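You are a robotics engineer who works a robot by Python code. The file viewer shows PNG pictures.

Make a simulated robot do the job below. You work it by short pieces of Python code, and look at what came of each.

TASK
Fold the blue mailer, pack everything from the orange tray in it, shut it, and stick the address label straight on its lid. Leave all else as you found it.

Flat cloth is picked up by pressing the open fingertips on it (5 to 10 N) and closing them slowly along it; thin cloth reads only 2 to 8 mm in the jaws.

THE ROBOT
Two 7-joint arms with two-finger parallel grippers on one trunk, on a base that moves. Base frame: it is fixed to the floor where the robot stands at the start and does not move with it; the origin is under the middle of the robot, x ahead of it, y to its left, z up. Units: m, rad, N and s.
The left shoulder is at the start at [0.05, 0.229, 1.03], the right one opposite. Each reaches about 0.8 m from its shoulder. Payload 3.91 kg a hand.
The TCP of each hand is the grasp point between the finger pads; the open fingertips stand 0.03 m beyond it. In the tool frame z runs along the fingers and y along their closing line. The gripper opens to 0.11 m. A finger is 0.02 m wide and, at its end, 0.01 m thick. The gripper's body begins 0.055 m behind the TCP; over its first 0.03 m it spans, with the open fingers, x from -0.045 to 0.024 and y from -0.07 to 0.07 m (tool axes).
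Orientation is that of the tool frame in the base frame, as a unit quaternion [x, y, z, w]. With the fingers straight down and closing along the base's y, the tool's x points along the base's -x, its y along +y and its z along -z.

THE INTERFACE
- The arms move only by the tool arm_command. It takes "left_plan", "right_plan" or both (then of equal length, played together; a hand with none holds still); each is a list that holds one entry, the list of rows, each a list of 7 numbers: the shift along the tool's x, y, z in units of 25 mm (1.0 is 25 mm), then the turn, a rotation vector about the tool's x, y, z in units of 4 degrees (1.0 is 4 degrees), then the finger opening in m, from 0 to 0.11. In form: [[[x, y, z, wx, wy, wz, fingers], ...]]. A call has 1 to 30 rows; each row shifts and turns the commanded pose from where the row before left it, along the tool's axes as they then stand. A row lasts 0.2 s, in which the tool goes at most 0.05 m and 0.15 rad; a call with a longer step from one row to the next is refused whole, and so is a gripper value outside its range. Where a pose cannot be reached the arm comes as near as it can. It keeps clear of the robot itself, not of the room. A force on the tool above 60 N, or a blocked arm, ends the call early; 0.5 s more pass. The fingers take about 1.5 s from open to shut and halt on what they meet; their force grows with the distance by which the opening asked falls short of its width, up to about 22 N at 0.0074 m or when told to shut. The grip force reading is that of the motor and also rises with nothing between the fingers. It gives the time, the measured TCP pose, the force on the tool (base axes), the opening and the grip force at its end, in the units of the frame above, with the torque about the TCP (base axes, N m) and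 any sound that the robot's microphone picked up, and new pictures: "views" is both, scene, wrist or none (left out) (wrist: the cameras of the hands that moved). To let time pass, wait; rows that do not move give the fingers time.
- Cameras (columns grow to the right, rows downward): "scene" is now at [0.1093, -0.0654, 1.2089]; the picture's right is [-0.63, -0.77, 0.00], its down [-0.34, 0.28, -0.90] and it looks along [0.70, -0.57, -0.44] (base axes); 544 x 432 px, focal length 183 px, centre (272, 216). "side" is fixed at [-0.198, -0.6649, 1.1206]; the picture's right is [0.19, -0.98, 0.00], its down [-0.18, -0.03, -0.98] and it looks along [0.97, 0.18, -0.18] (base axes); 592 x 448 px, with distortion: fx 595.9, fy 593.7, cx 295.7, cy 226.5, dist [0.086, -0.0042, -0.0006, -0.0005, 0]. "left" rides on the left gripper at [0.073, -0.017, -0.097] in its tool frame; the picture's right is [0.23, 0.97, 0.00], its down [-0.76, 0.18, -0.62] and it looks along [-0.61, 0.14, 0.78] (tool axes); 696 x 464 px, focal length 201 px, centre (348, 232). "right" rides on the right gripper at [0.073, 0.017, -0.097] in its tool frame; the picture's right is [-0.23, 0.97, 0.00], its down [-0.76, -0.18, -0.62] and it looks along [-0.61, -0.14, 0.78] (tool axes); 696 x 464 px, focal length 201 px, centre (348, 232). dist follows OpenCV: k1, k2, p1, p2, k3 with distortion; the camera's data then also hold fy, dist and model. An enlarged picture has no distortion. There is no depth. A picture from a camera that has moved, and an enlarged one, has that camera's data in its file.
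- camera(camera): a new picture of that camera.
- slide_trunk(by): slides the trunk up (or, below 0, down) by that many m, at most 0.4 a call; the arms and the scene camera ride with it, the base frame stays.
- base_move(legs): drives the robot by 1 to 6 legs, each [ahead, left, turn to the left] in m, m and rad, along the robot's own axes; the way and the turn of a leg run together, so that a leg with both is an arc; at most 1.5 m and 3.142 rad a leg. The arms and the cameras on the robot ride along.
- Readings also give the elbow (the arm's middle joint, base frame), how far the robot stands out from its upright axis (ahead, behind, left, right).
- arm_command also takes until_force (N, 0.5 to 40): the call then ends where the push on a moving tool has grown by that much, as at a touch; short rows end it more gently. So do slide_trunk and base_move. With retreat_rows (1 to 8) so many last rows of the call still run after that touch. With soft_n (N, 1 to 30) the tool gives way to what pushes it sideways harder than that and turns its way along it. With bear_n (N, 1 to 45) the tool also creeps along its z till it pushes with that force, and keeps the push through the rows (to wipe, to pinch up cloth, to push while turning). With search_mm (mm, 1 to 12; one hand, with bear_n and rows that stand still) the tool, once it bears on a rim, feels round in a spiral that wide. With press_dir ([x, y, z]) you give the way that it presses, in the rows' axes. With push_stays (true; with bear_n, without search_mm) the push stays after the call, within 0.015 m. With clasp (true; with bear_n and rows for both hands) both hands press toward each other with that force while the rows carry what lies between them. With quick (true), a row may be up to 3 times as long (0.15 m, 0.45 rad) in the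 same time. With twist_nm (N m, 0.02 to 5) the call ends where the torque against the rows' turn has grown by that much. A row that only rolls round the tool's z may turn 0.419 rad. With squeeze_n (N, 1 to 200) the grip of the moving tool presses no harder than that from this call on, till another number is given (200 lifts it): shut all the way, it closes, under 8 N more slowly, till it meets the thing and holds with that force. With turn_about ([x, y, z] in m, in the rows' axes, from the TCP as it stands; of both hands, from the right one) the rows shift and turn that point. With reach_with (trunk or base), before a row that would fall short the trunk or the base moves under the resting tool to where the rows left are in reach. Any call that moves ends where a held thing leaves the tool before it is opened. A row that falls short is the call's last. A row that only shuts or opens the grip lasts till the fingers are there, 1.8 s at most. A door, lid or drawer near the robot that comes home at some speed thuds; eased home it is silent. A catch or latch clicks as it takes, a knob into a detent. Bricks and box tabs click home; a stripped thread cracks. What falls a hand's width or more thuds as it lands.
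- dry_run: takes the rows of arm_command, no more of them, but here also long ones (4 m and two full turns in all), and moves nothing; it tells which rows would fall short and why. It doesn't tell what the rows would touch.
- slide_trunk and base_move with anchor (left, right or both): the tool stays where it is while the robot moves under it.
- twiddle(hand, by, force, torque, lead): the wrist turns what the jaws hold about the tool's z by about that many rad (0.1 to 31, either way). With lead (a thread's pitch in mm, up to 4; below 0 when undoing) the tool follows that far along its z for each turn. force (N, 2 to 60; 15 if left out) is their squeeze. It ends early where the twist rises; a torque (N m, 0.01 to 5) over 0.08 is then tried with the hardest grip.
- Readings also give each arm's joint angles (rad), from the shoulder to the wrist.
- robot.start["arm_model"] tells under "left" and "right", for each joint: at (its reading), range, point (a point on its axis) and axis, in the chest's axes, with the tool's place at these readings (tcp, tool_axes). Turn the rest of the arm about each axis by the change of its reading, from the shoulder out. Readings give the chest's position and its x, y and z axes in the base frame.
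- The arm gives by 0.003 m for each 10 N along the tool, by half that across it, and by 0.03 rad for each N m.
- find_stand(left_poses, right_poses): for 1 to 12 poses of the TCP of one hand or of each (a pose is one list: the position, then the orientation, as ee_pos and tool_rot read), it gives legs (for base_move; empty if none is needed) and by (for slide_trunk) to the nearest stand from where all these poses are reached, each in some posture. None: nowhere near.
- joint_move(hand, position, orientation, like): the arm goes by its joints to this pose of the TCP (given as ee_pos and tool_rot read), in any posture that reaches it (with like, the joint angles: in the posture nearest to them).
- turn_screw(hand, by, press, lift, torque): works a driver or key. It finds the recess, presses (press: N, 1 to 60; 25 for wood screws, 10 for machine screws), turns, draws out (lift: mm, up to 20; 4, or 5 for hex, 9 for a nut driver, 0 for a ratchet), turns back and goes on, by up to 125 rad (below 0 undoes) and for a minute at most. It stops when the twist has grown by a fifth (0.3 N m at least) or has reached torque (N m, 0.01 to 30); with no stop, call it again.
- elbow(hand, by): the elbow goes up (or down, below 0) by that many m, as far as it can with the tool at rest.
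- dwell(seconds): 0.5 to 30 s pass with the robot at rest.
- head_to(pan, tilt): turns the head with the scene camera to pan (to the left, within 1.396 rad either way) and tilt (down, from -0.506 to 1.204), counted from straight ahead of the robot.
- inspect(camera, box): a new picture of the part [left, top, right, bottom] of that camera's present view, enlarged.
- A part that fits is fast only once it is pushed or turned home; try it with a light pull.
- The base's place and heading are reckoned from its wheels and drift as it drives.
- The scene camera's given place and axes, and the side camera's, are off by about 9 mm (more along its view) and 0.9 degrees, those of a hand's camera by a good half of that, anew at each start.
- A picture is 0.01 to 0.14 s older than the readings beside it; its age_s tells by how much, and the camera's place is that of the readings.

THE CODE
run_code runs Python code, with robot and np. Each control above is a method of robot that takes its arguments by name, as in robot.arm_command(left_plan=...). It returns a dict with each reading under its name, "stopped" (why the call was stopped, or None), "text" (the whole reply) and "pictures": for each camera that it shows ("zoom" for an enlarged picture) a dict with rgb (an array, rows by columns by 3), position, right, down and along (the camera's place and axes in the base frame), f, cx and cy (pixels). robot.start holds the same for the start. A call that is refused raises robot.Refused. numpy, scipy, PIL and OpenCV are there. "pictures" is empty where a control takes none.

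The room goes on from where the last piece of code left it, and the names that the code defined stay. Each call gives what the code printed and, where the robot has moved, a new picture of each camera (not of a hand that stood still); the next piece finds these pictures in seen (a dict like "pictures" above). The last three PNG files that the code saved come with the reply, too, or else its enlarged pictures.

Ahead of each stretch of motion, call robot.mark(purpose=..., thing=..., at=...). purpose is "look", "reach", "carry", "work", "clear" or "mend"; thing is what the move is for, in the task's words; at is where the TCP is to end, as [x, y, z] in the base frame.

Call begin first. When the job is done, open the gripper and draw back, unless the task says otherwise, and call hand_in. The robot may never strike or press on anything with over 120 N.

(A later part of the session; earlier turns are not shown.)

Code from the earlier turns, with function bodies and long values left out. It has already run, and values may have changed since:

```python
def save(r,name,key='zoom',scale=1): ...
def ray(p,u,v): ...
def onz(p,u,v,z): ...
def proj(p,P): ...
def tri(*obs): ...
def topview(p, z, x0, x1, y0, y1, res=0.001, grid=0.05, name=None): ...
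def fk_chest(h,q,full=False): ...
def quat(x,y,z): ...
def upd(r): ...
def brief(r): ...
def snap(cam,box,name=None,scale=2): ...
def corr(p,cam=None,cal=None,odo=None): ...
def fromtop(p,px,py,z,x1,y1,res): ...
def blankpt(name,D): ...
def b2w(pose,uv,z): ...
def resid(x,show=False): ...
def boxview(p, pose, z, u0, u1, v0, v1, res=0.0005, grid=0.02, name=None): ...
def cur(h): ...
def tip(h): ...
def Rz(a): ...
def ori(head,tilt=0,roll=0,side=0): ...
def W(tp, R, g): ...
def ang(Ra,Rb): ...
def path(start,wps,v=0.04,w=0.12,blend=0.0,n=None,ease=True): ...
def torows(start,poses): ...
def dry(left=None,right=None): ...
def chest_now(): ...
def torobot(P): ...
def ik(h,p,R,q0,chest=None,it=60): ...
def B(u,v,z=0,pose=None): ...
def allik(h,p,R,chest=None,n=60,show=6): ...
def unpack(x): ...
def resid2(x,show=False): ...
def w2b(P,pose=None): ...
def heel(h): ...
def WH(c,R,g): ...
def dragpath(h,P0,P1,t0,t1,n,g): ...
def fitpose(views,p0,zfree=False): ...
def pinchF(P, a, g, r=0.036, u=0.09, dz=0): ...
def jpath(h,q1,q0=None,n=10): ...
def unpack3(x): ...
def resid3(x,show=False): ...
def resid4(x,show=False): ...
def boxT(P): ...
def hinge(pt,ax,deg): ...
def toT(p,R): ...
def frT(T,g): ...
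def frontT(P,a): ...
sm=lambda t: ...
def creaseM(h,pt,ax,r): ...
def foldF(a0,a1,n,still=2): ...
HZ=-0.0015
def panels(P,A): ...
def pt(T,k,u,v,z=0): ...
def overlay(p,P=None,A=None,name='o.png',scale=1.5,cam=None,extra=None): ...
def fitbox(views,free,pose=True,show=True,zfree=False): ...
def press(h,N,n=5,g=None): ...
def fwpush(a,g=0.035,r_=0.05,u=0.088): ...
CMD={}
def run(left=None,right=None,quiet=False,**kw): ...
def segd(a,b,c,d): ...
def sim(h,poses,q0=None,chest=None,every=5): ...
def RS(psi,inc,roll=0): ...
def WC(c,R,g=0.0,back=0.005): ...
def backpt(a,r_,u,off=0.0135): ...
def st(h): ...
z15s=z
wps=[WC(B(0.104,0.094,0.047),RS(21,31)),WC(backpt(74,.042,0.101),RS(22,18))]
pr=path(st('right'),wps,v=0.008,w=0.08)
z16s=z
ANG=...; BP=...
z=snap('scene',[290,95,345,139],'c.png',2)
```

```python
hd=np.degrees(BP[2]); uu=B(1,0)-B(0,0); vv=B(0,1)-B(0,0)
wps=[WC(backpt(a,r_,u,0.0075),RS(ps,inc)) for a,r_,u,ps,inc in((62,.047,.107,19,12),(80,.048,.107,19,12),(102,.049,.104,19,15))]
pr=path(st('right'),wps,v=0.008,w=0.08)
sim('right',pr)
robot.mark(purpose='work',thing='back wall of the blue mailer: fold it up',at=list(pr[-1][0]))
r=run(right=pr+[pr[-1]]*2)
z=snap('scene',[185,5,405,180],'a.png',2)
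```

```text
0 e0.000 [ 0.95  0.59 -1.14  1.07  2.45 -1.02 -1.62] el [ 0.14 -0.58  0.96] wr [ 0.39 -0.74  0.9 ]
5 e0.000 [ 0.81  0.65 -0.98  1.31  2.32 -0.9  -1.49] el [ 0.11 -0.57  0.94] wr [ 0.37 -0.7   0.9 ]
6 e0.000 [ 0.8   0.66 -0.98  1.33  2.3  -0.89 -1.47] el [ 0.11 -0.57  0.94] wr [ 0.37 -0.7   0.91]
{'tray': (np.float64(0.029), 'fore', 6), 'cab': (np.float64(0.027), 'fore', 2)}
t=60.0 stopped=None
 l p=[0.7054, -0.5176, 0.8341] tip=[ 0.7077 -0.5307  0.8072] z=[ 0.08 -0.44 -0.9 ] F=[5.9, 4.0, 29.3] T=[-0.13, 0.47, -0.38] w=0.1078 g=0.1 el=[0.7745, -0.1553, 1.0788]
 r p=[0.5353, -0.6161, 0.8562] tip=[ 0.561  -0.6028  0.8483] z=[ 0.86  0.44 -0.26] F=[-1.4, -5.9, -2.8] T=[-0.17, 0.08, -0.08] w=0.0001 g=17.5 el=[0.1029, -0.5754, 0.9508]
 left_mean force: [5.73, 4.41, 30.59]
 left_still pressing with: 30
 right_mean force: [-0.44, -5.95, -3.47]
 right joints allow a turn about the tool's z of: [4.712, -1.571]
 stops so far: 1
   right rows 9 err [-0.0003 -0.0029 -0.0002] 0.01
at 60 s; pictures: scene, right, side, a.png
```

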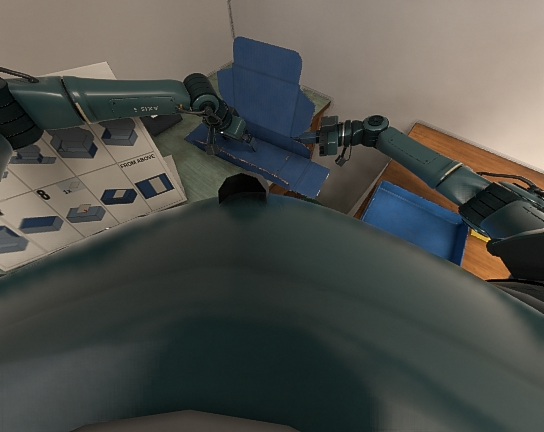

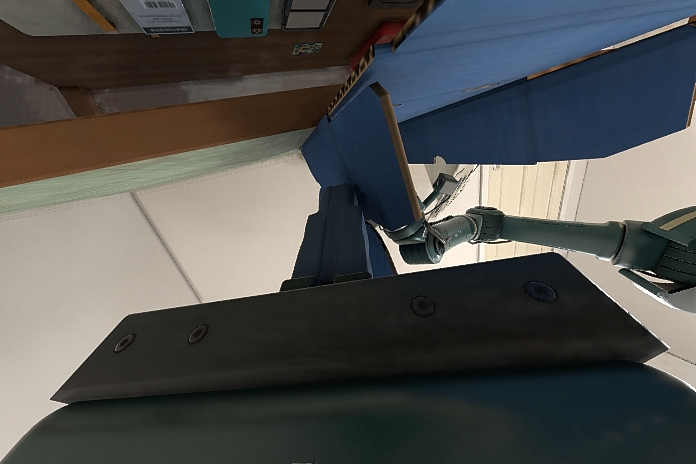

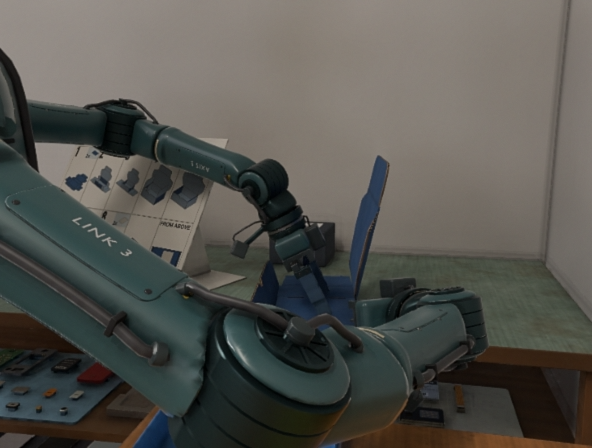

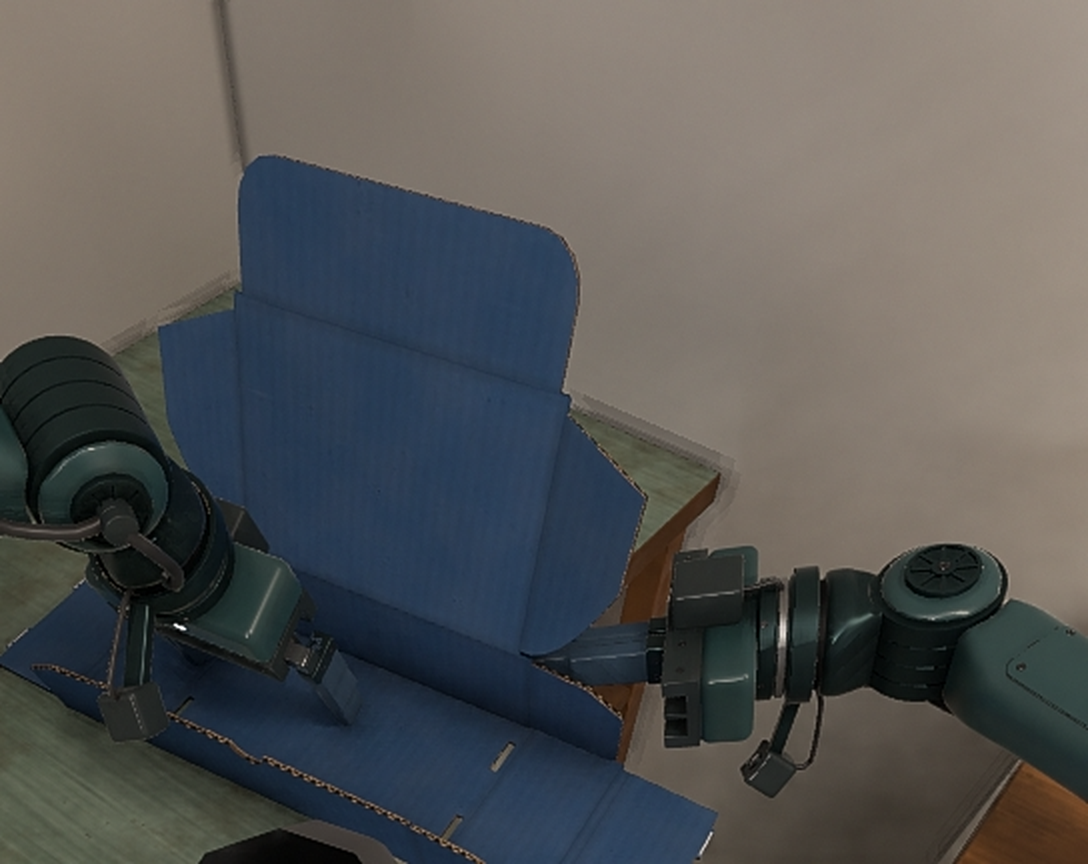

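```python
z17s=z
ANG.update(B=95,L=-15)
BP,ANG=fitbox([(z17s,2,[('slotRB',(503,757)),('innerRB',(717,812)),(('eBR',.167,.112),(623,716)),(('dR',.1513,.235),(643,496)),(('dL',-.1513,.235),(159,327)),(('L',-.0985,.261),(236,291)),(('L',.0985,.261),(567,396)),(('L',.0985,.131),(521,653)),(('oR',.1715,.068),(625,768)),('innerLF',(-1,663))])],['B','L','dR','eBR'])
print(w2b(tip('right')),w2b(heel('left')))
robot.mark(purpose='work',thing='back wall of the blue mailer: fold it up',at=list(cur('right')[0]))
r=upd(robot.elbow(hand='right',by=0.11)); brief(r); print(r['right_joint angles'])
```

```text
pose [ 0.6489 -0.5221 -1.432 ] -82.0 dz -1.548 {'B': np.float64(98.5), 'L': np.float64(-20.4), 'dR': np.float64(14.9), 'eBR': np.float64(-0.7)} res mm [-0.3 -0.6  0.5  0.5  0.8  0.4  0.1  0.2  0.7 -0.5 -1.8  0.6  2.4  0.1  0.4  0.3 -1.6 -2.9 -2.8 -0.6]
[0.0982 0.0678 0.0464] [-0.0568  0.0077  0.0008]
t=61.2 stopped=None
 l p=[0.7053, -0.5175, 0.8341] tip=[ 0.7076 -0.5306  0.8072] z=[ 0.08 -0.44 -0.9 ] F=[5.4, 3.5, 29.9] T=[-0.06, 0.45, -0.41] w=0.1078 g=0.0 el=[0.7745, -0.1553, 1.0788]
 r p=[0.5343, -0.6169, 0.8567] tip=[ 0.56   -0.6035  0.849 ] z=[ 0.86  0.45 -0.26] F=[-0.8, -5.5, -2.2] T=[-0.1, 0.06, -0.04] w=0.0001 g=17.4 el=[0.109, -0.5994, 1.0041]
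 left_still pressing with: 30
 right hand out of reach, approached as far as the arm can: row 1
 stops so far: 1
[1.115, 0.738, -1.513, 1.323, 2.826, -0.745, -1.765]
at 61 s; pictures: scene, side
```

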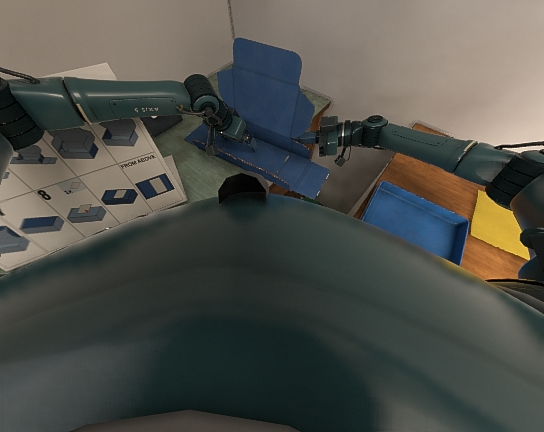

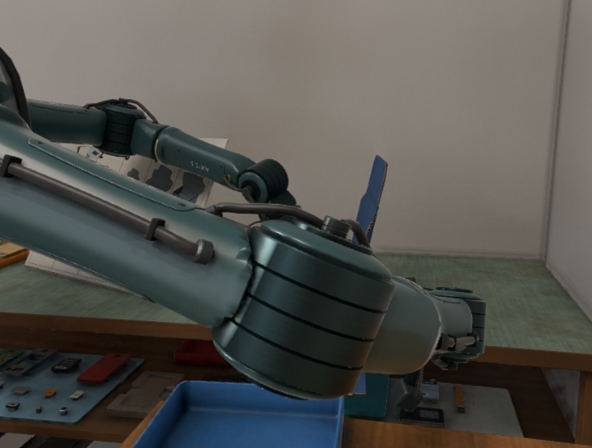

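```python
hd=np.degrees(BP[2]); uu=B(1,0)-B(0,0); vv=B(0,1)-B(0,0)
def backstep(steps):
    wps=[WC(backpt(a,r_,u,0.009),RS(ps,inc)) for a,r_,u,ps,inc in steps]
    pr=path(st('right'),wps,v=0.008,w=0.08)
    r=run(right=pr+[pr[-1]]*2,quiet=True)
    F=np.array(r['right_mean force']); print(r['stopped'],'F uvz',np.array([F@uu,F@vv,F[2]]).round(1),'tip',w2b(tip('right')),'L',r['left_mean force'],r['left_torque'],r['right_elbow'],r['right_joint angles']); return r
robot.mark(purpose='work',thing='back wall of the blue mailer: set its crease',at=list(WC(backpt(150,.05,.092,0.009),RS(16,31))[0]))
r=backstep([(110,.05,.097,18,24),(125,.05,.094,17,28)])
r=backstep([(140,.05,.092,16,30)])
z=snap('scene',[185,5,405,180],'a.png',2)
```

```text
None F uvz [ 1.5  5.4 -0.2] tip [0.0909 0.0506 0.043 ] L [5.7, 4.33, 29.55] [-0.14, 0.46, -0.42] [0.109, -0.608, 1.0381] [1.271, 0.764, -1.649, 1.517, 2.477, -0.543, -1.339]
None F uvz [ 6.5 11.9  4.2] tip [0.0894 0.044  0.038 ] L [6.33, 6.15, 29.81] [-0.3, 0.44, -0.49] [0.1096, -0.6144, 1.048] [1.318, 0.768, -1.719, 1.569, 2.419, -0.471, -1.248]
at 64 s; pictures: scene, right, side, a.png
```

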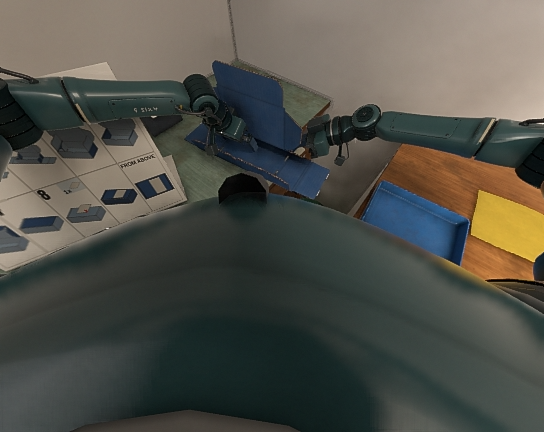

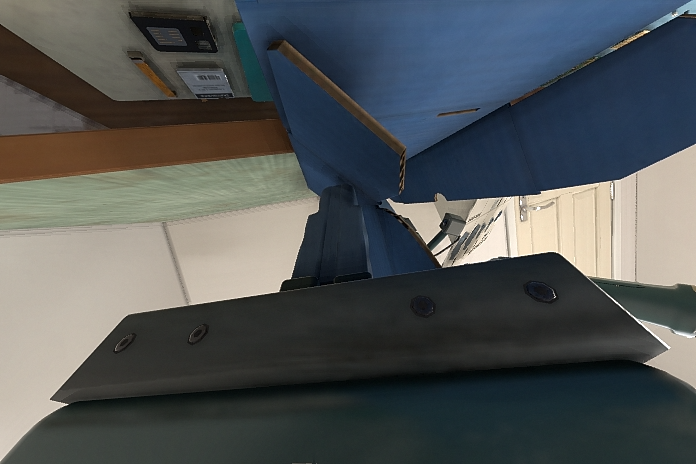

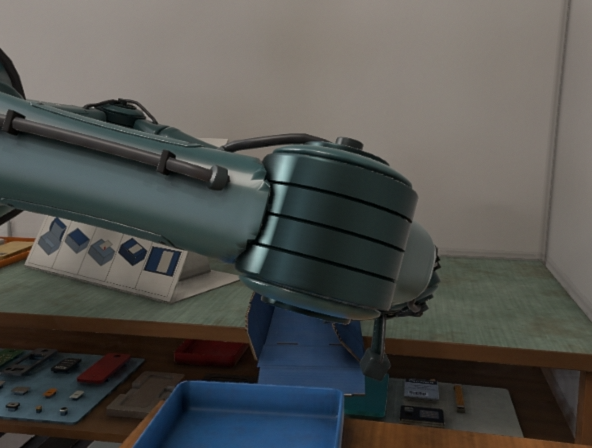

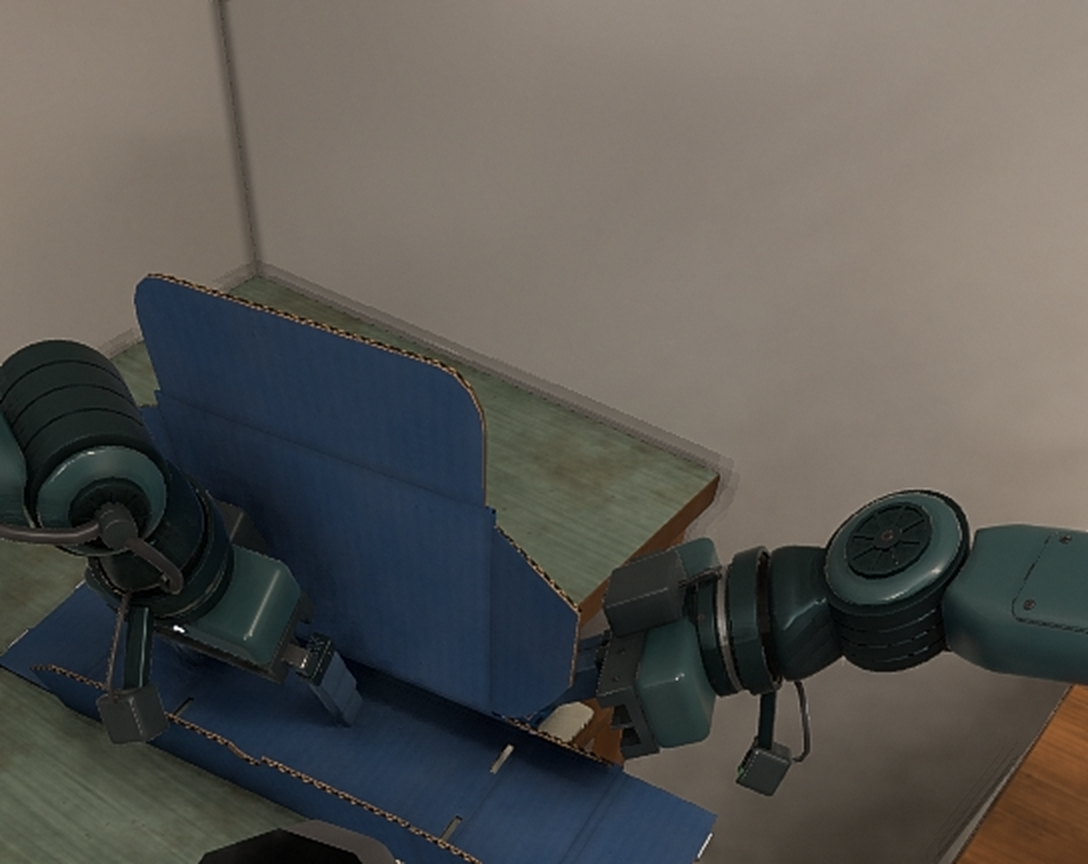

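```python
z18s=z; z18r=snap('right',[220,0,640,280],'b.png',1.5)
ANG.update(B=133,L=-35)
BP,ANG=fitbox([(z18s,2,[('slotRB',(502,759)),('innerRB',(716,814)),(('dR',.1513,.235),(577,612)),(('L',-.0985,.261),(156,392)),(('L',.0985,.261),(492,510)),(('L',.0985,.131),(491,713)),(('oR',.1715,.068),(624,770)),('innerLF',(-1,663))])],['B','L','dR'])
for i in range(3):
    r=upd(robot.dwell(seconds=1.5)); print(r['time_s'],r.get('right_mean force'),r['right_force'],r['right_ee_pos'],r.get('left_still pressing with'))
```

```text
pose [ 0.6486 -0.5215 -1.4395] -82.5 dz 0.2354 {'B': np.float64(132.8), 'L': np.float64(-37.0), 'dR': np.float64(13.6)} res mm [-0.2 -0.4  0.4  1.5  0.4  0.5 -0.4 -0.6  1.9  0.8  0.8  0.1 -1.5 -2.4 -1.8 -0.8]
65.2 [-4.98, -12.02, 4.11] [-5.8, -11.6, 4.4] [0.5424, -0.5876, 0.855] 30
66.7 [-5.2, -11.47, 4.19] [-5.9, -11.9, 4.6] [0.5407, -0.5866, 0.8551] 30
68.2 [-5.47, -10.91, 4.44] [-4.9, -10.3, 3.5] [0.5407, -0.5863, 0.8552] 30
at 68 s; pictures: scene, side, b.png
```

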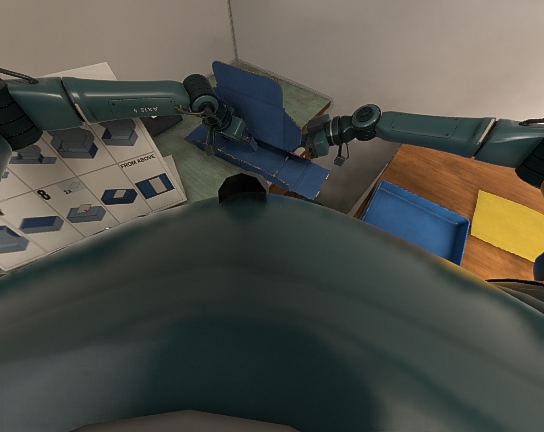

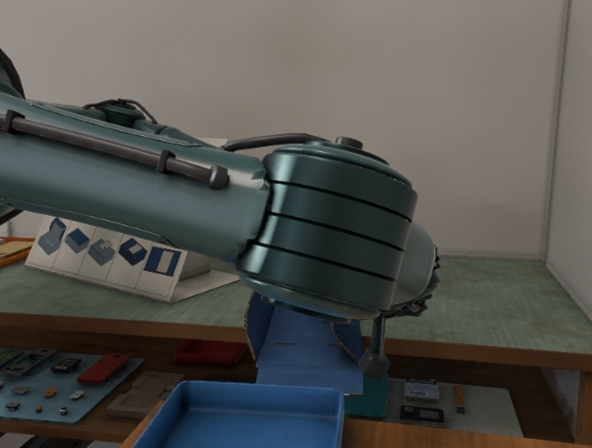

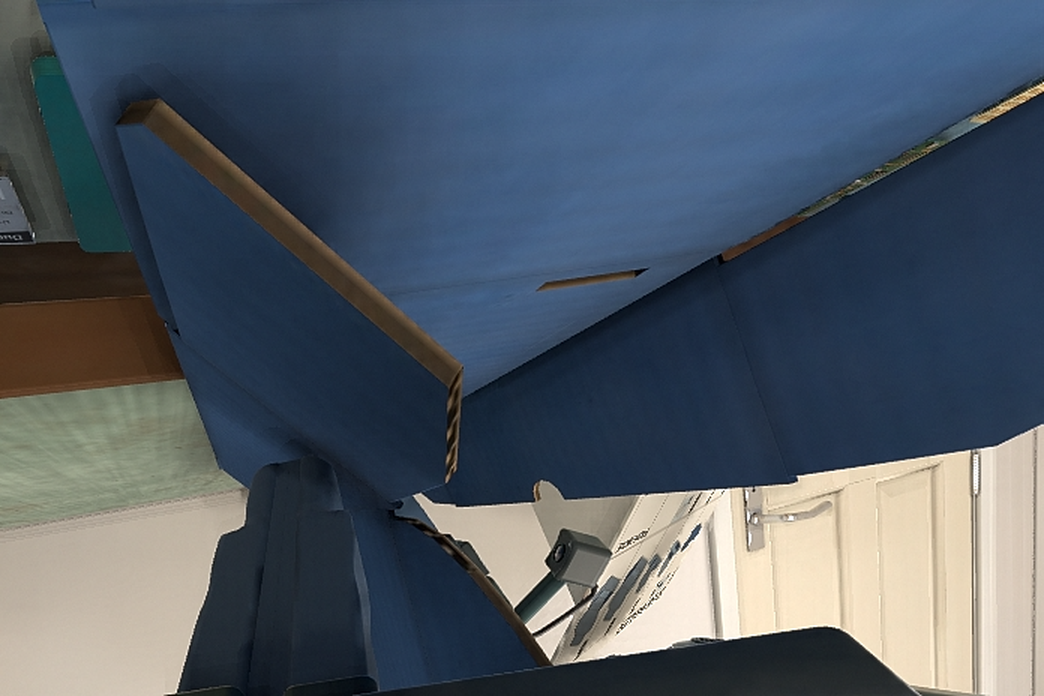

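```python
pr=path(st('right'),[WC(B(0.094,0.033,0.0235),RS(15,35))],v=0.005,w=0.05)
r=run(right=pr+[pr[-1]]*2,quiet=True)
F=np.array(r['right_mean force']); print(r['stopped'],'F uvz',np.array([F@uu,F@vv,F[2]]).round(1),'tip',w2b(tip('right')),'L',r['left_mean force'],r['left_torque'],r['right_elbow'],r['right_joint angles'])
z=snap('scene',[185,5,405,180],'a.png',2); z19r=snap('right',[220,0,640,280],'b.png',1.5)
```

```text
None F uvz [ 4.4  8.2 19.3] tip [0.0907 0.0388 0.0325] L [6.29, 5.76, 29.4] [-0.33, 0.44, -0.59] [0.117, -0.6169, 1.0635] [1.4, 0.749, -1.82, 1.6, 2.347, -0.426, -1.122]
at 70 s; pictures: scene, right, side, a.png, b.png
```

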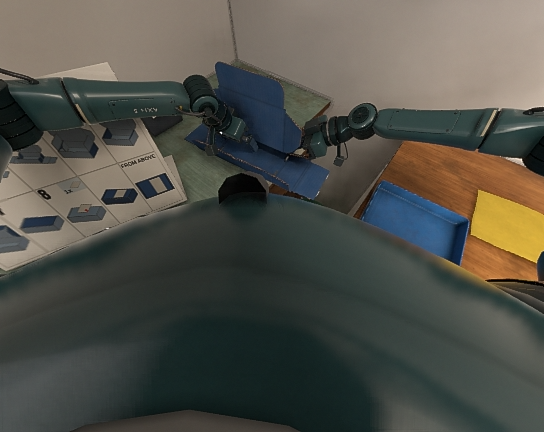

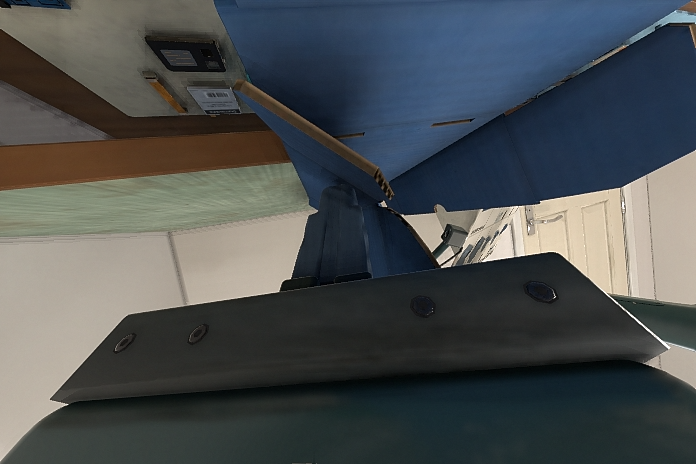

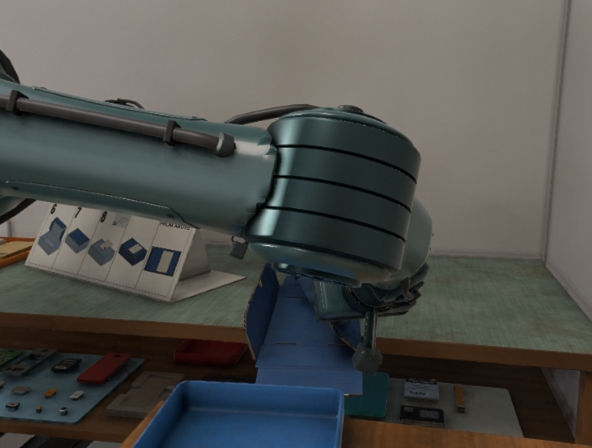

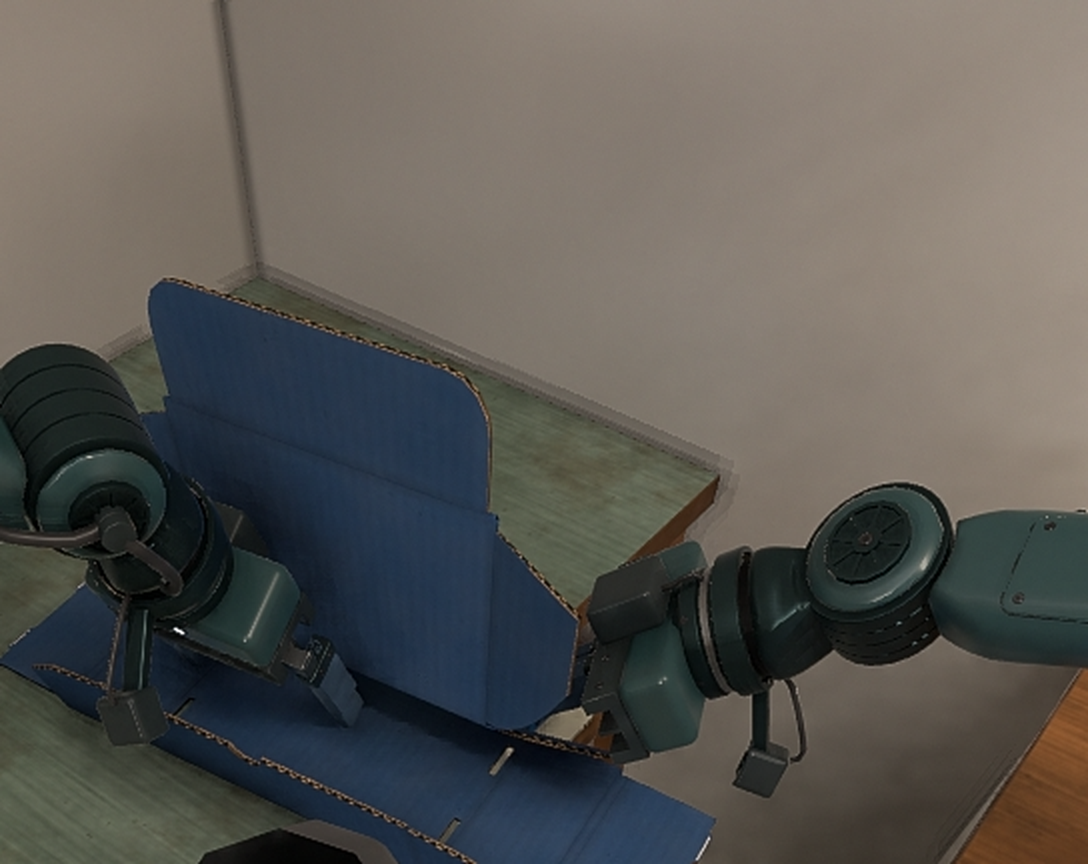

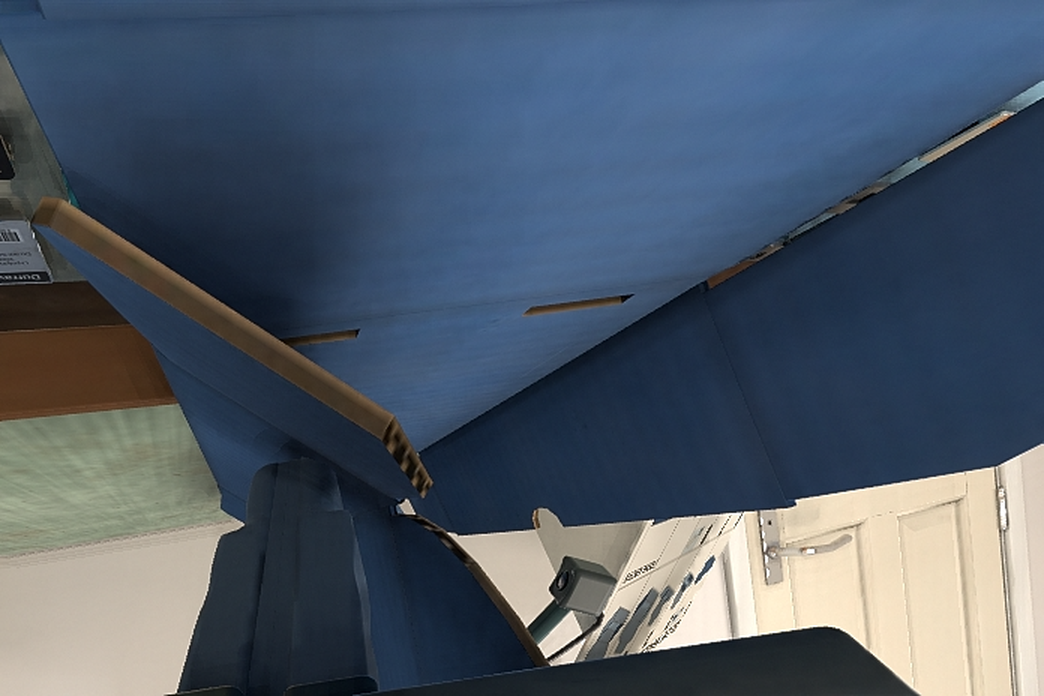

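```python
z19s=z
ANG.update(B=141,L=-45)
BP,ANG=fitbox([(z19s,2,[('slotRB',(502,761)),('innerRB',(716,818)),(('dR',.1513,.235),(577,620)),(('L',-.0985,.261),(165,398)),(('L',.0985,.261),(495,515)),(('L',.0985,.131),(484,722)),(('oR',.1715,.068),(623,773)),('innerLF',(-1,663))])],['B','L','dR'])
hd=np.degrees(BP[2]); uu=B(1,0)-B(0,0); vv=B(0,1)-B(0,0)
wps=[WC(backpt(a,r_,u,0.011),RS(ps,inc)) for a,r_,u,ps,inc in((135,.047,.098,15,35),(110,.044,.112,15,35),(85,.037,.132,14,37),(62,.031,.148,12,40))]
pr=path(st('right'),wps,v=0.015,w=0.08)
robot.mark(purpose='reach',thing='back right ear of the blue mailer',at=list(pr[-1][0]))
r=run(right=pr)
z20s=snap('scene',[185,25,385,184],'a.png',2); z20r=snap('right',[220,0,696,300],'b.png',1.5)
```

```text
pose [ 0.6479 -0.5204 -1.4446] -82.8 dz -0.0185 {'B': np.float64(137.6), 'L': np.float64(-45.1), 'dR': np.float64(15.0)} res mm [-0.1 -0.2  0.3  0.9 -0.1 -0.2 -1.2 -1.1  2.1  1.   3.2  1.5 -0.7 -2.5 -0.5 -0.5]
t=72.4 stopped=None
 l p=[0.7042, -0.5162, 0.8322] tip=[ 0.7063 -0.5293  0.8053] z=[ 0.07 -0.44 -0.9 ] F=[3.5, 5.8, 31.6] T=[-0.05, 0.48, -0.53] w=0.1082 g=0.0 el=[0.776, -0.155, 1.0823]
 r p=[0.496, -0.6372, 0.839] tip=[ 0.5178 -0.6294  0.8199] z=[ 0.73  0.26 -0.64] F=[0.5, -0.9, -0.3] T=[0.04, -0.01, 0.01] w=0.0001 g=17.6 el=[0.0884, -0.6115, 1.0687]
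 left_still pressing with: 30
 right joints allow a turn about the tool's z of: [4.363, -2.094]
 stops so far: 1
   right rows 8 err [ 0.0014 -0.0004  0.0003] 0.009
at 73 s; pictures: scene, right, side, a.png, b.png
```

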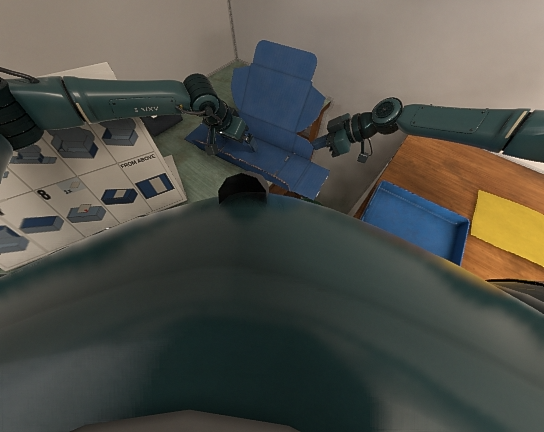

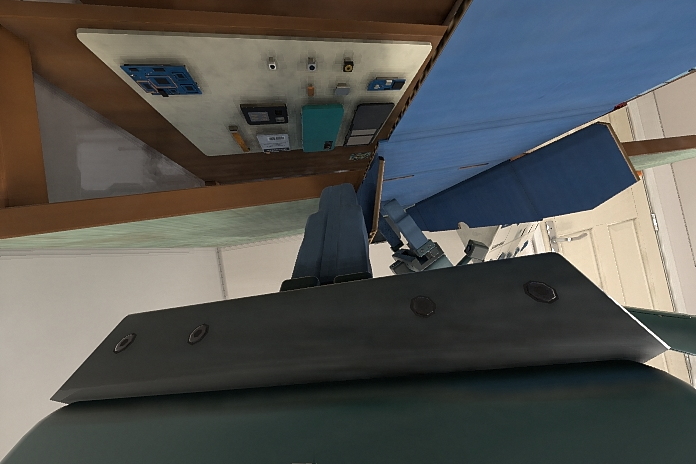

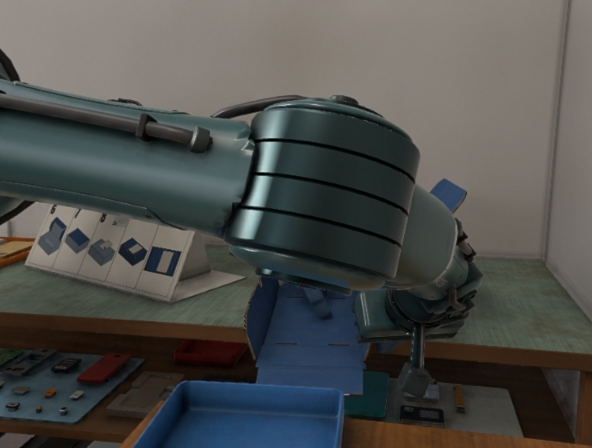

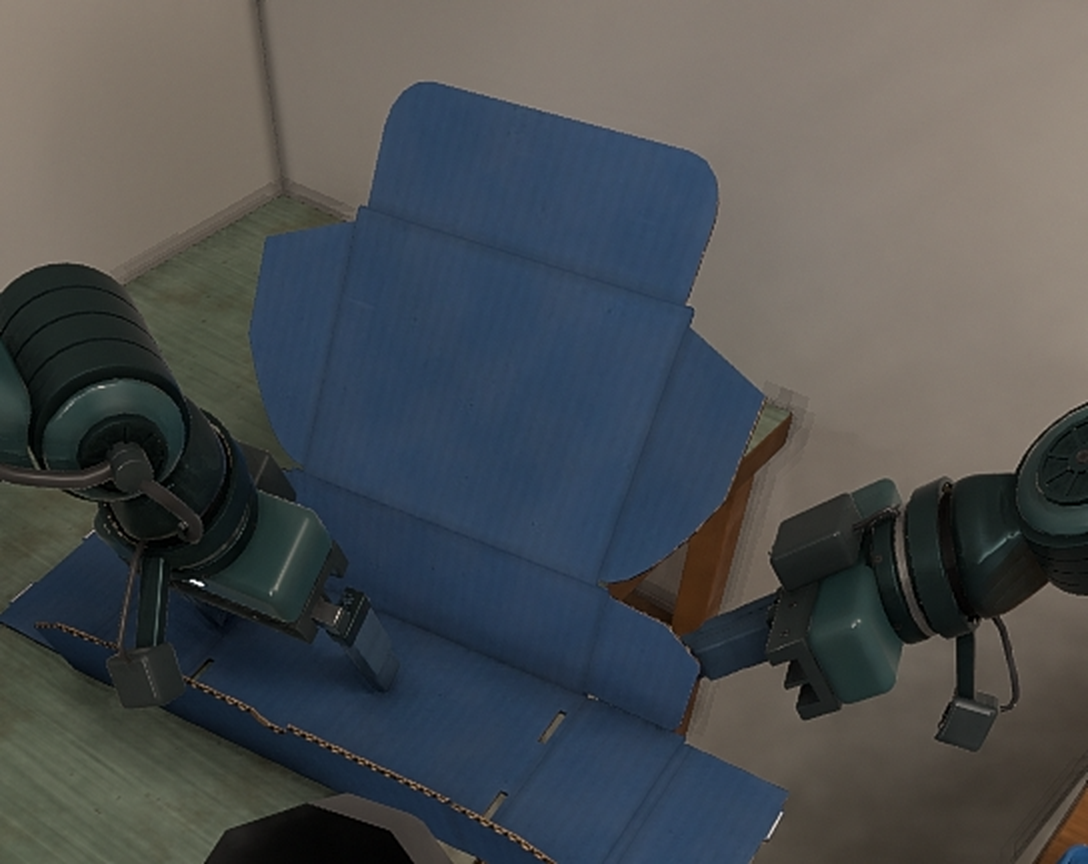

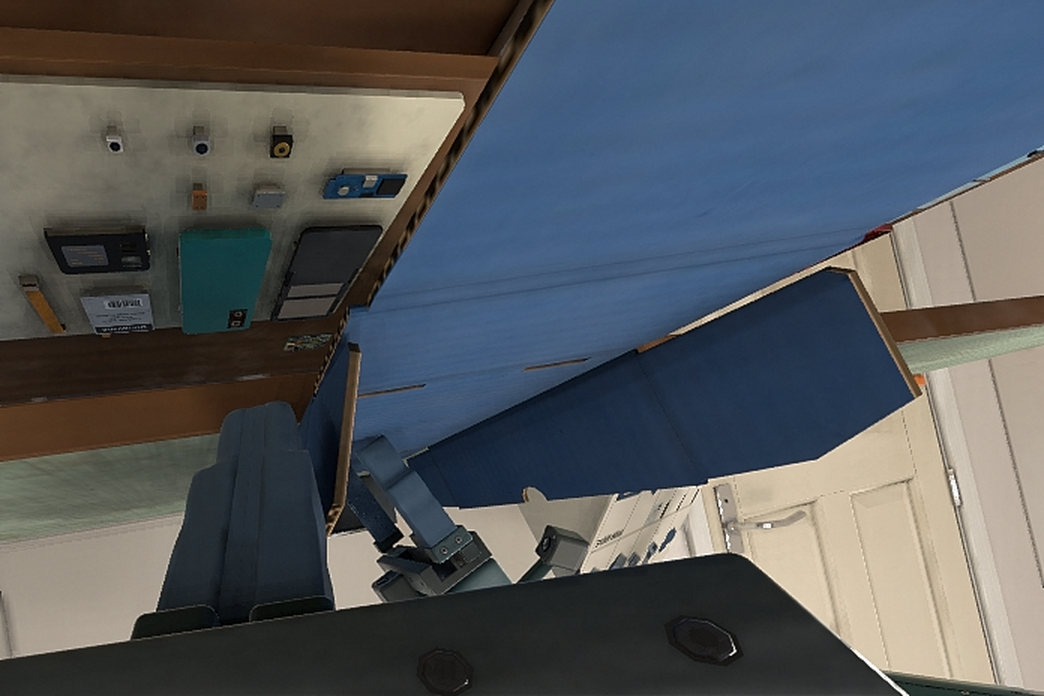

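```python
ANG.update(B=66,L=-22)
BP,ANG=fitbox([(z20s,2,[('slotRB',(553,727)),('innerRB',(788,791)),(('dR',.1513,.235),(765,399)),(('dL',-.1513,.235),(267,237)),(('L',-.0985,.261),(359,206)),(('L',.0985,.261),(693,309)),(('L',.0985,.131),(599,582)),(('L',-.0985,.131),(304,471)),(('oR',.1715,.068),(686,739)),(('eBR',.167,.112),(698,661)),(('base',.106,.068),(585,694))]),
 (z20r,1.5,[('slotRB',(392,390)),('slotRF',(556,364)),(('eBR',.167,.112),(343,505)),(('eFR',.167,-.112),(921,394)),(('F',.106,-.13),(712,484))])],['B','L','dR','eBR','F','eFR'])
hd=np.degrees(BP[2]); uu=B(1,0)-B(0,0); vv=B(0,1)-B(0,0); print(w2b(tip('right')))
def earpt(name,e,wall,s=0.042,h=0.03,off=0.0125):
    A=dict(ANG); A[name]=e; A[name[1]]=wall; T=panels(BP,A); su=1 if name[2]=='R' else -1; sv=1 if name[1]=='B' else -1
    return pt(T,name,su*(0.106+s),sv*(0.068+h),HZ-off)
seq=[(10,76,10),(35,80,5),(60,78,-2),(85,72,-10),(110,66,-16),(132,62,-20),(152,60,-22)]
for e,wl_,ps in seq: print(e,w2b(earpt('eBR',e,wl_)))
pr=path(st('right'),[WC(earpt('eBR',e,wl_),RS(ps,42)) for e,wl_,ps in seq],v=0.012,w=0.1); sim('right',pr)
```

```text
pose [ 0.6468 -0.5187 -1.4342] -82.2 dz 0.9456 {'B': np.float64(68.5), 'L': np.float64(-15.0), 'dR': np.float64(12.5), 'eBR': np.float64(6.6), 'F': np.float64(69.8), 'eFR': np.float64(-3.3)} res mm [-0.3  1.5  1.1  0.9  0.8 -2.3 -0.2  2.  -1.3  0.5  1.5 -0.4  0.9  2.3  0.6  1.8 -0.6 -0.6 -0.2  3.7 -0.5  1.3 -0.6  0.7 -0.4  0.7 -0.3 -0.1 -0.7 -1.8 -0.7
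 -2.9]
[0.1429 0.0921 0.0179]
10 [0.1495 0.0801 0.0264]
35 [0.1476 0.0596 0.0304]
60 [0.1378 0.0448 0.0341]
85 [0.1221 0.0385 0.0396]
110 [0.1034 0.0402 0.0437]
132 [0.0872 0.0471 0.0436]
152 [0.0748 0.0564 0.0399]
0 e0.000 [ 1.43  0.85 -1.84  1.57  2.24 -0.54 -1.02] el [ 0.08 -0.61  1.07] wr [ 0.36 -0.68  0.97]
5 e0.000 [ 1.65  0.81 -2.1   1.9   1.11 -0.29  0.44] el [ 0.1  -0.62  1.12] wr [ 0.36 -0.59  0.98]
10 e0.000 [ 1.4   0.68 -1.77  1.86  0.7  -0.67  0.93] el [ 0.14 -0.61  1.06] wr [ 0.42 -0.54  0.99]
11 e0.000 [ 1.4   0.66 -1.76  1.84  0.69 -0.68  0.93] el [ 0.14 -0.61  1.06] wr [ 0.43 -0.55  0.99]
{'tray': (np.float64(0.055), 'cam', 3), 'cab': (np.float64(0.05), 'cam', 2)}
at 73 s; pictures: none, as the robot has not moved
```

```python
pr=path(st('right'),[WC(earpt('eBR',e,wl_,h=0.025),RS(ps,42)) for e,wl_,ps in seq],v=0.012,w=0.1)
robot.mark(purpose='work',thing='back right ear of the blue mailer: fold it in',at=list(pr[-1][0]))
r=run(right=pr+[pr[-1]])
z=snap('scene',[225,70,365,182],'a.png',2); z2=snap('left',[0,100,300,340],'b.png',1.4)
```

```text
t=76.1 stopped=None
 l p=[0.704, -0.5164, 0.8322] tip=[ 0.7062 -0.5295  0.8053] z=[ 0.07 -0.44 -0.9 ] F=[4.6, 5.0, 31.3] T=[-0.06, 0.41, -0.39] w=0.1082 g=0.1 el=[0.7734, -0.1585, 1.0851]
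 r p=[0.5615, -0.5794, 0.8536] tip=[ 0.5832 -0.5848  0.8336] z=[ 0.72 -0.18 -0.67] F=[-0.4, 0.8, 0.2] T=[0.0, 0.01, -0.01] w=0.0001 g=17.0 el=[0.1283, -0.599, 0.9929]
 left_still pressing with: 30
 right joints allow a turn about the tool's z of: [3.316, -5.061]
 stops so far: 1
   right rows 13 err [-0.0005 -0.0017 -0.0006] 0.006
at 76 s; pictures: scene, right, side, a.png, b.png
```

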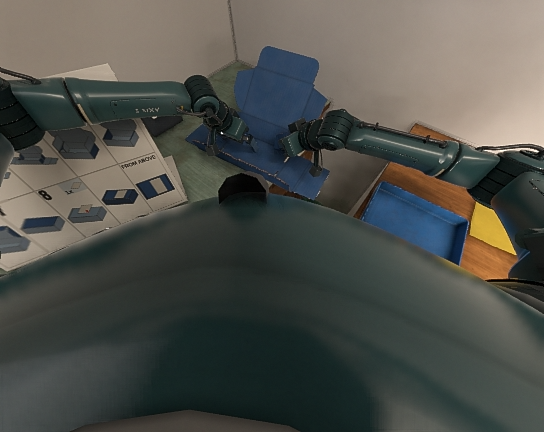

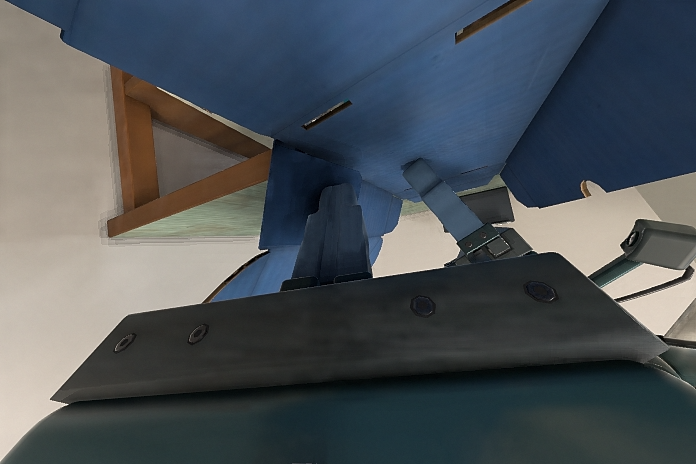

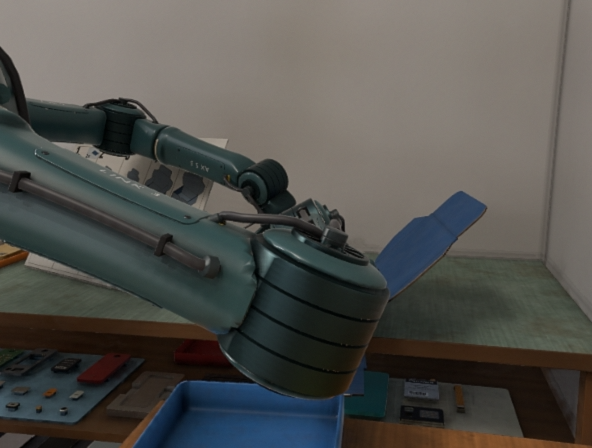

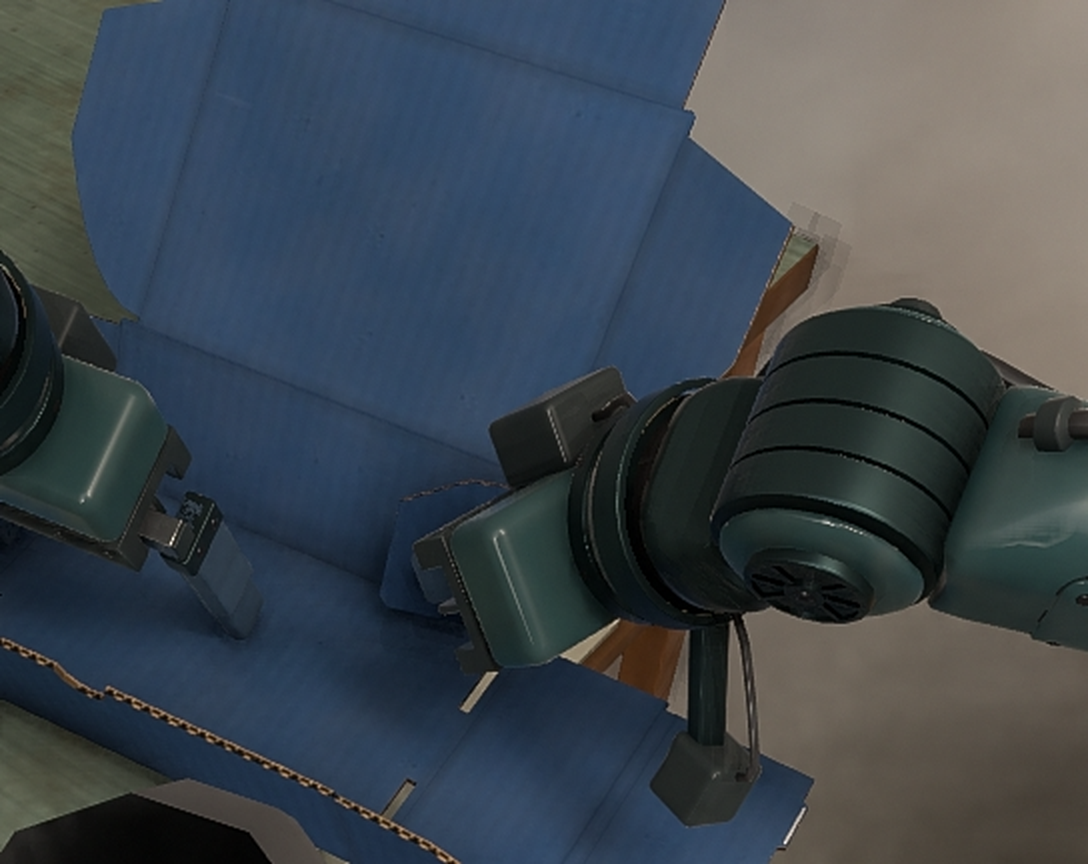

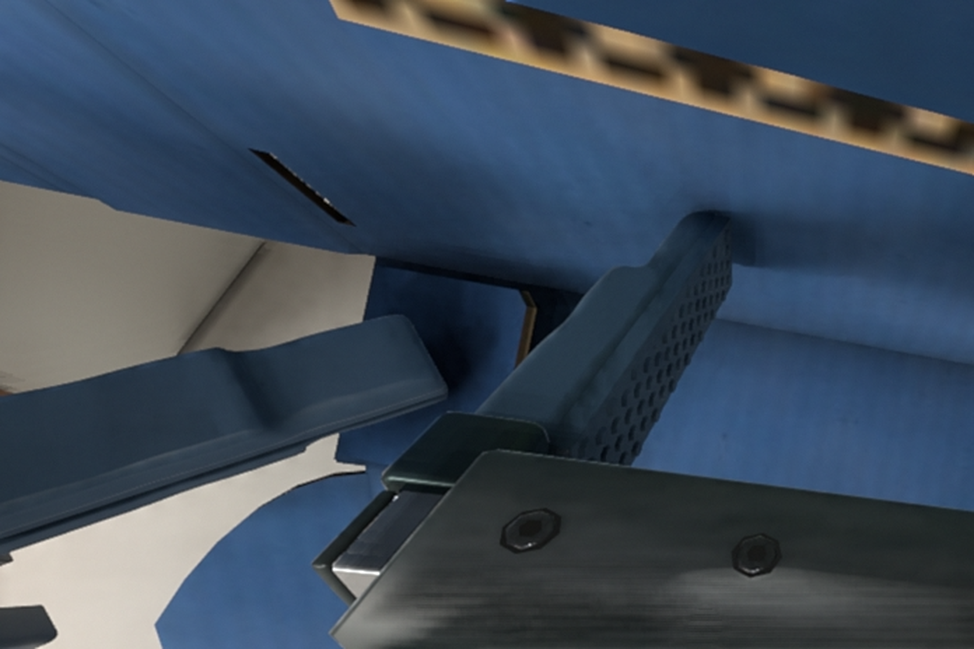

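```python
ANG.update(B=62,eBR=140)
P,A=fitbox([(z,2,[(('eBR',.167,.112),(400,500)),(('eBR',.167,.072),(383,600)),(('L',.0985,.261),(692,113)),(('L',-.0985,.131),(137,320))]),(z2,1.4,[(('eBR',.167,.072),(520,290)),(('B',.106,.131),(336,462))])],['B','L','eBR'],pose=False)
print(r['right_joint angles'])
```

```text
pose [ 0.6468 -0.5187 -1.4342] -82.2 dz -0.0784 {'B': np.float64(64.1), 'L': np.float64(-17.7), 'eBR': np.float64(152.5)} res mm [ 2.8  2.9  0.3  2.5  0.5 -0.1 -1.1  4.3  0.4  1.2  0.2 -1.3]
[1.082, 0.663, -1.389, 1.841, 0.691, -0.826, 0.67]
at 76 s; pictures: none, as the robot has not moved
```

```python
ANG.update(B=68,eBR=78,F=73)
go=[WC(B(0.098,0.036,0.04),RS(-20,43)),WC(B(0.14,0.028,0.048),RS(-18,45)),WC(B(0.15,-0.045,0.082),RS(-18,48)),WC(B(0.15,-0.104,0.078),RS(-18,48)),WC(B(0.15,-0.098,0.026),RS(-18,48))]
seqF=[(10,78,-16),(35,81,-8),(60,80,0),(85,75,8),(110,70,14),(132,67,18),(152,66,20)]
p1=path(st('right'),go,v=0.025,w=0.1,blend=0.008)
p2=path(p1[-1],[WC(earpt('eFR',e,wl_,h=0.025),RS(ps,50)) for e,wl_,ps in seqF],v=0.012,w=0.1)
sim('right',p1+p2); dry(right=p1+p2)
```

```text
0 e0.000 [ 1.08  0.69 -1.39  1.89  0.7  -0.84  0.67] el [ 0.12 -0.6   1.  ] wr [ 0.41 -0.54  0.98]
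5 e0.000 [ 1.12  0.85 -1.38  2.25  0.77 -1.04  0.74] el [ 0.07 -0.6   1.02] wr [ 0.35 -0.49  1.03]
10 e0.000 [ 1.    0.74 -1.48  2.38  0.49 -1.19  0.94] el [ 0.1  -0.59  0.98] wr [ 0.34 -0.42  1.  ]
15 e0.000 [ 1.08  0.83 -1.5   2.23  0.74 -0.95  0.64] el [ 0.08 -0.6   1.01] wr [ 0.35 -0.47  0.99]
20 e0.000 [ 1.25  0.75 -1.55  1.94  1.34 -0.78 -0.09] el [ 0.11 -0.61  1.04] wr [ 0.4  -0.55  1.  ]
24 e0.000 [ 1.25  0.62 -1.54  1.81  1.47 -0.81 -0.29] el [ 0.15 -0.61  1.03] wr [ 0.44 -0.54  1.  ]
{'tray': (np.float64(0.043), 'cam', 15), 'cab': (np.float64(0.043), 'cam', 12)}
every row is in reach
at 76 s; pictures: scene, side
```

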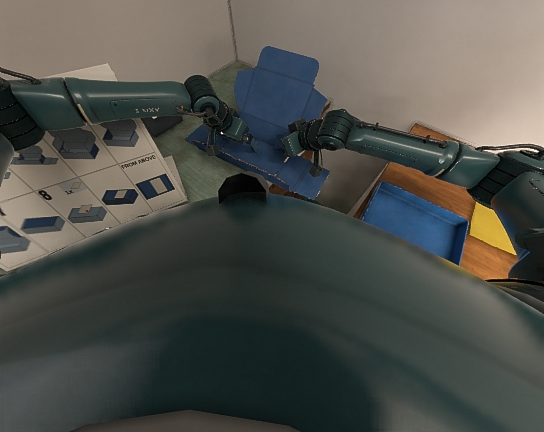

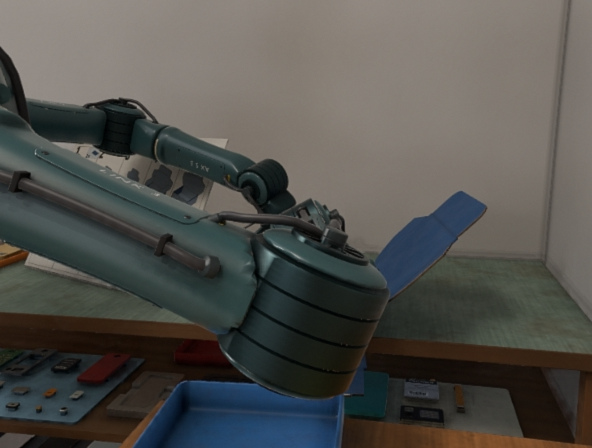

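```python
robot.mark(purpose='reach',thing='front right ear of the blue mailer',at=list(p1[-1][0]))
r=upd(robot.elbow(hand='right',by=0.10)); print(r['right_elbow'],r['right_joint angles'],r['stopped']); CMD.pop('right',None)
p1=path(st('right'),go,v=0.025,w=0.1,blend=0.008)
r=run(right=p1); print(r['right_joint angles'])
z=snap('scene',[225,70,365,182],'a.png',2); z2=snap('right',[0,0,696,300],'b.png',1.4)
```

```text
[0.1553, -0.6174, 1.0956] [1.527, 0.625, -1.953, 1.84, 0.609, -0.592, 1.131] None
t=80.3 stopped=None
 l p=[0.7046, -0.5177, 0.8337] tip=[ 0.7068 -0.5308  0.8068] z=[ 0.07 -0.44 -0.9 ] F=[2.6, 5.5, 30.1] T=[-0.06, 0.34, -0.32] w=0.1082 g=0.0 el=[0.7775, -0.1587, 1.0803]
 r p=[0.4676, -0.4382, 0.8484] tip=[ 0.4874 -0.4418  0.8261] z=[ 0.66 -0.12 -0.74] F=[0.3, 0.3, 0.6] T=[-0.03, -0.02, -0.03] w=0.0001 g=17.0 el=[0.1412, -0.6175, 1.0875]
 left_still pressing with: 30
 right joints allow a turn about the tool's z of: [3.142, -5.061]
 stops so far: 1
   right rows 12 err [-0.0008  0.0009  0.0019] 0.001
[1.529, 0.665, -2.04, 2.367, 0.419, -0.983, 1.382]
at 80 s; pictures: scene, right, side, a.png, b.png
```

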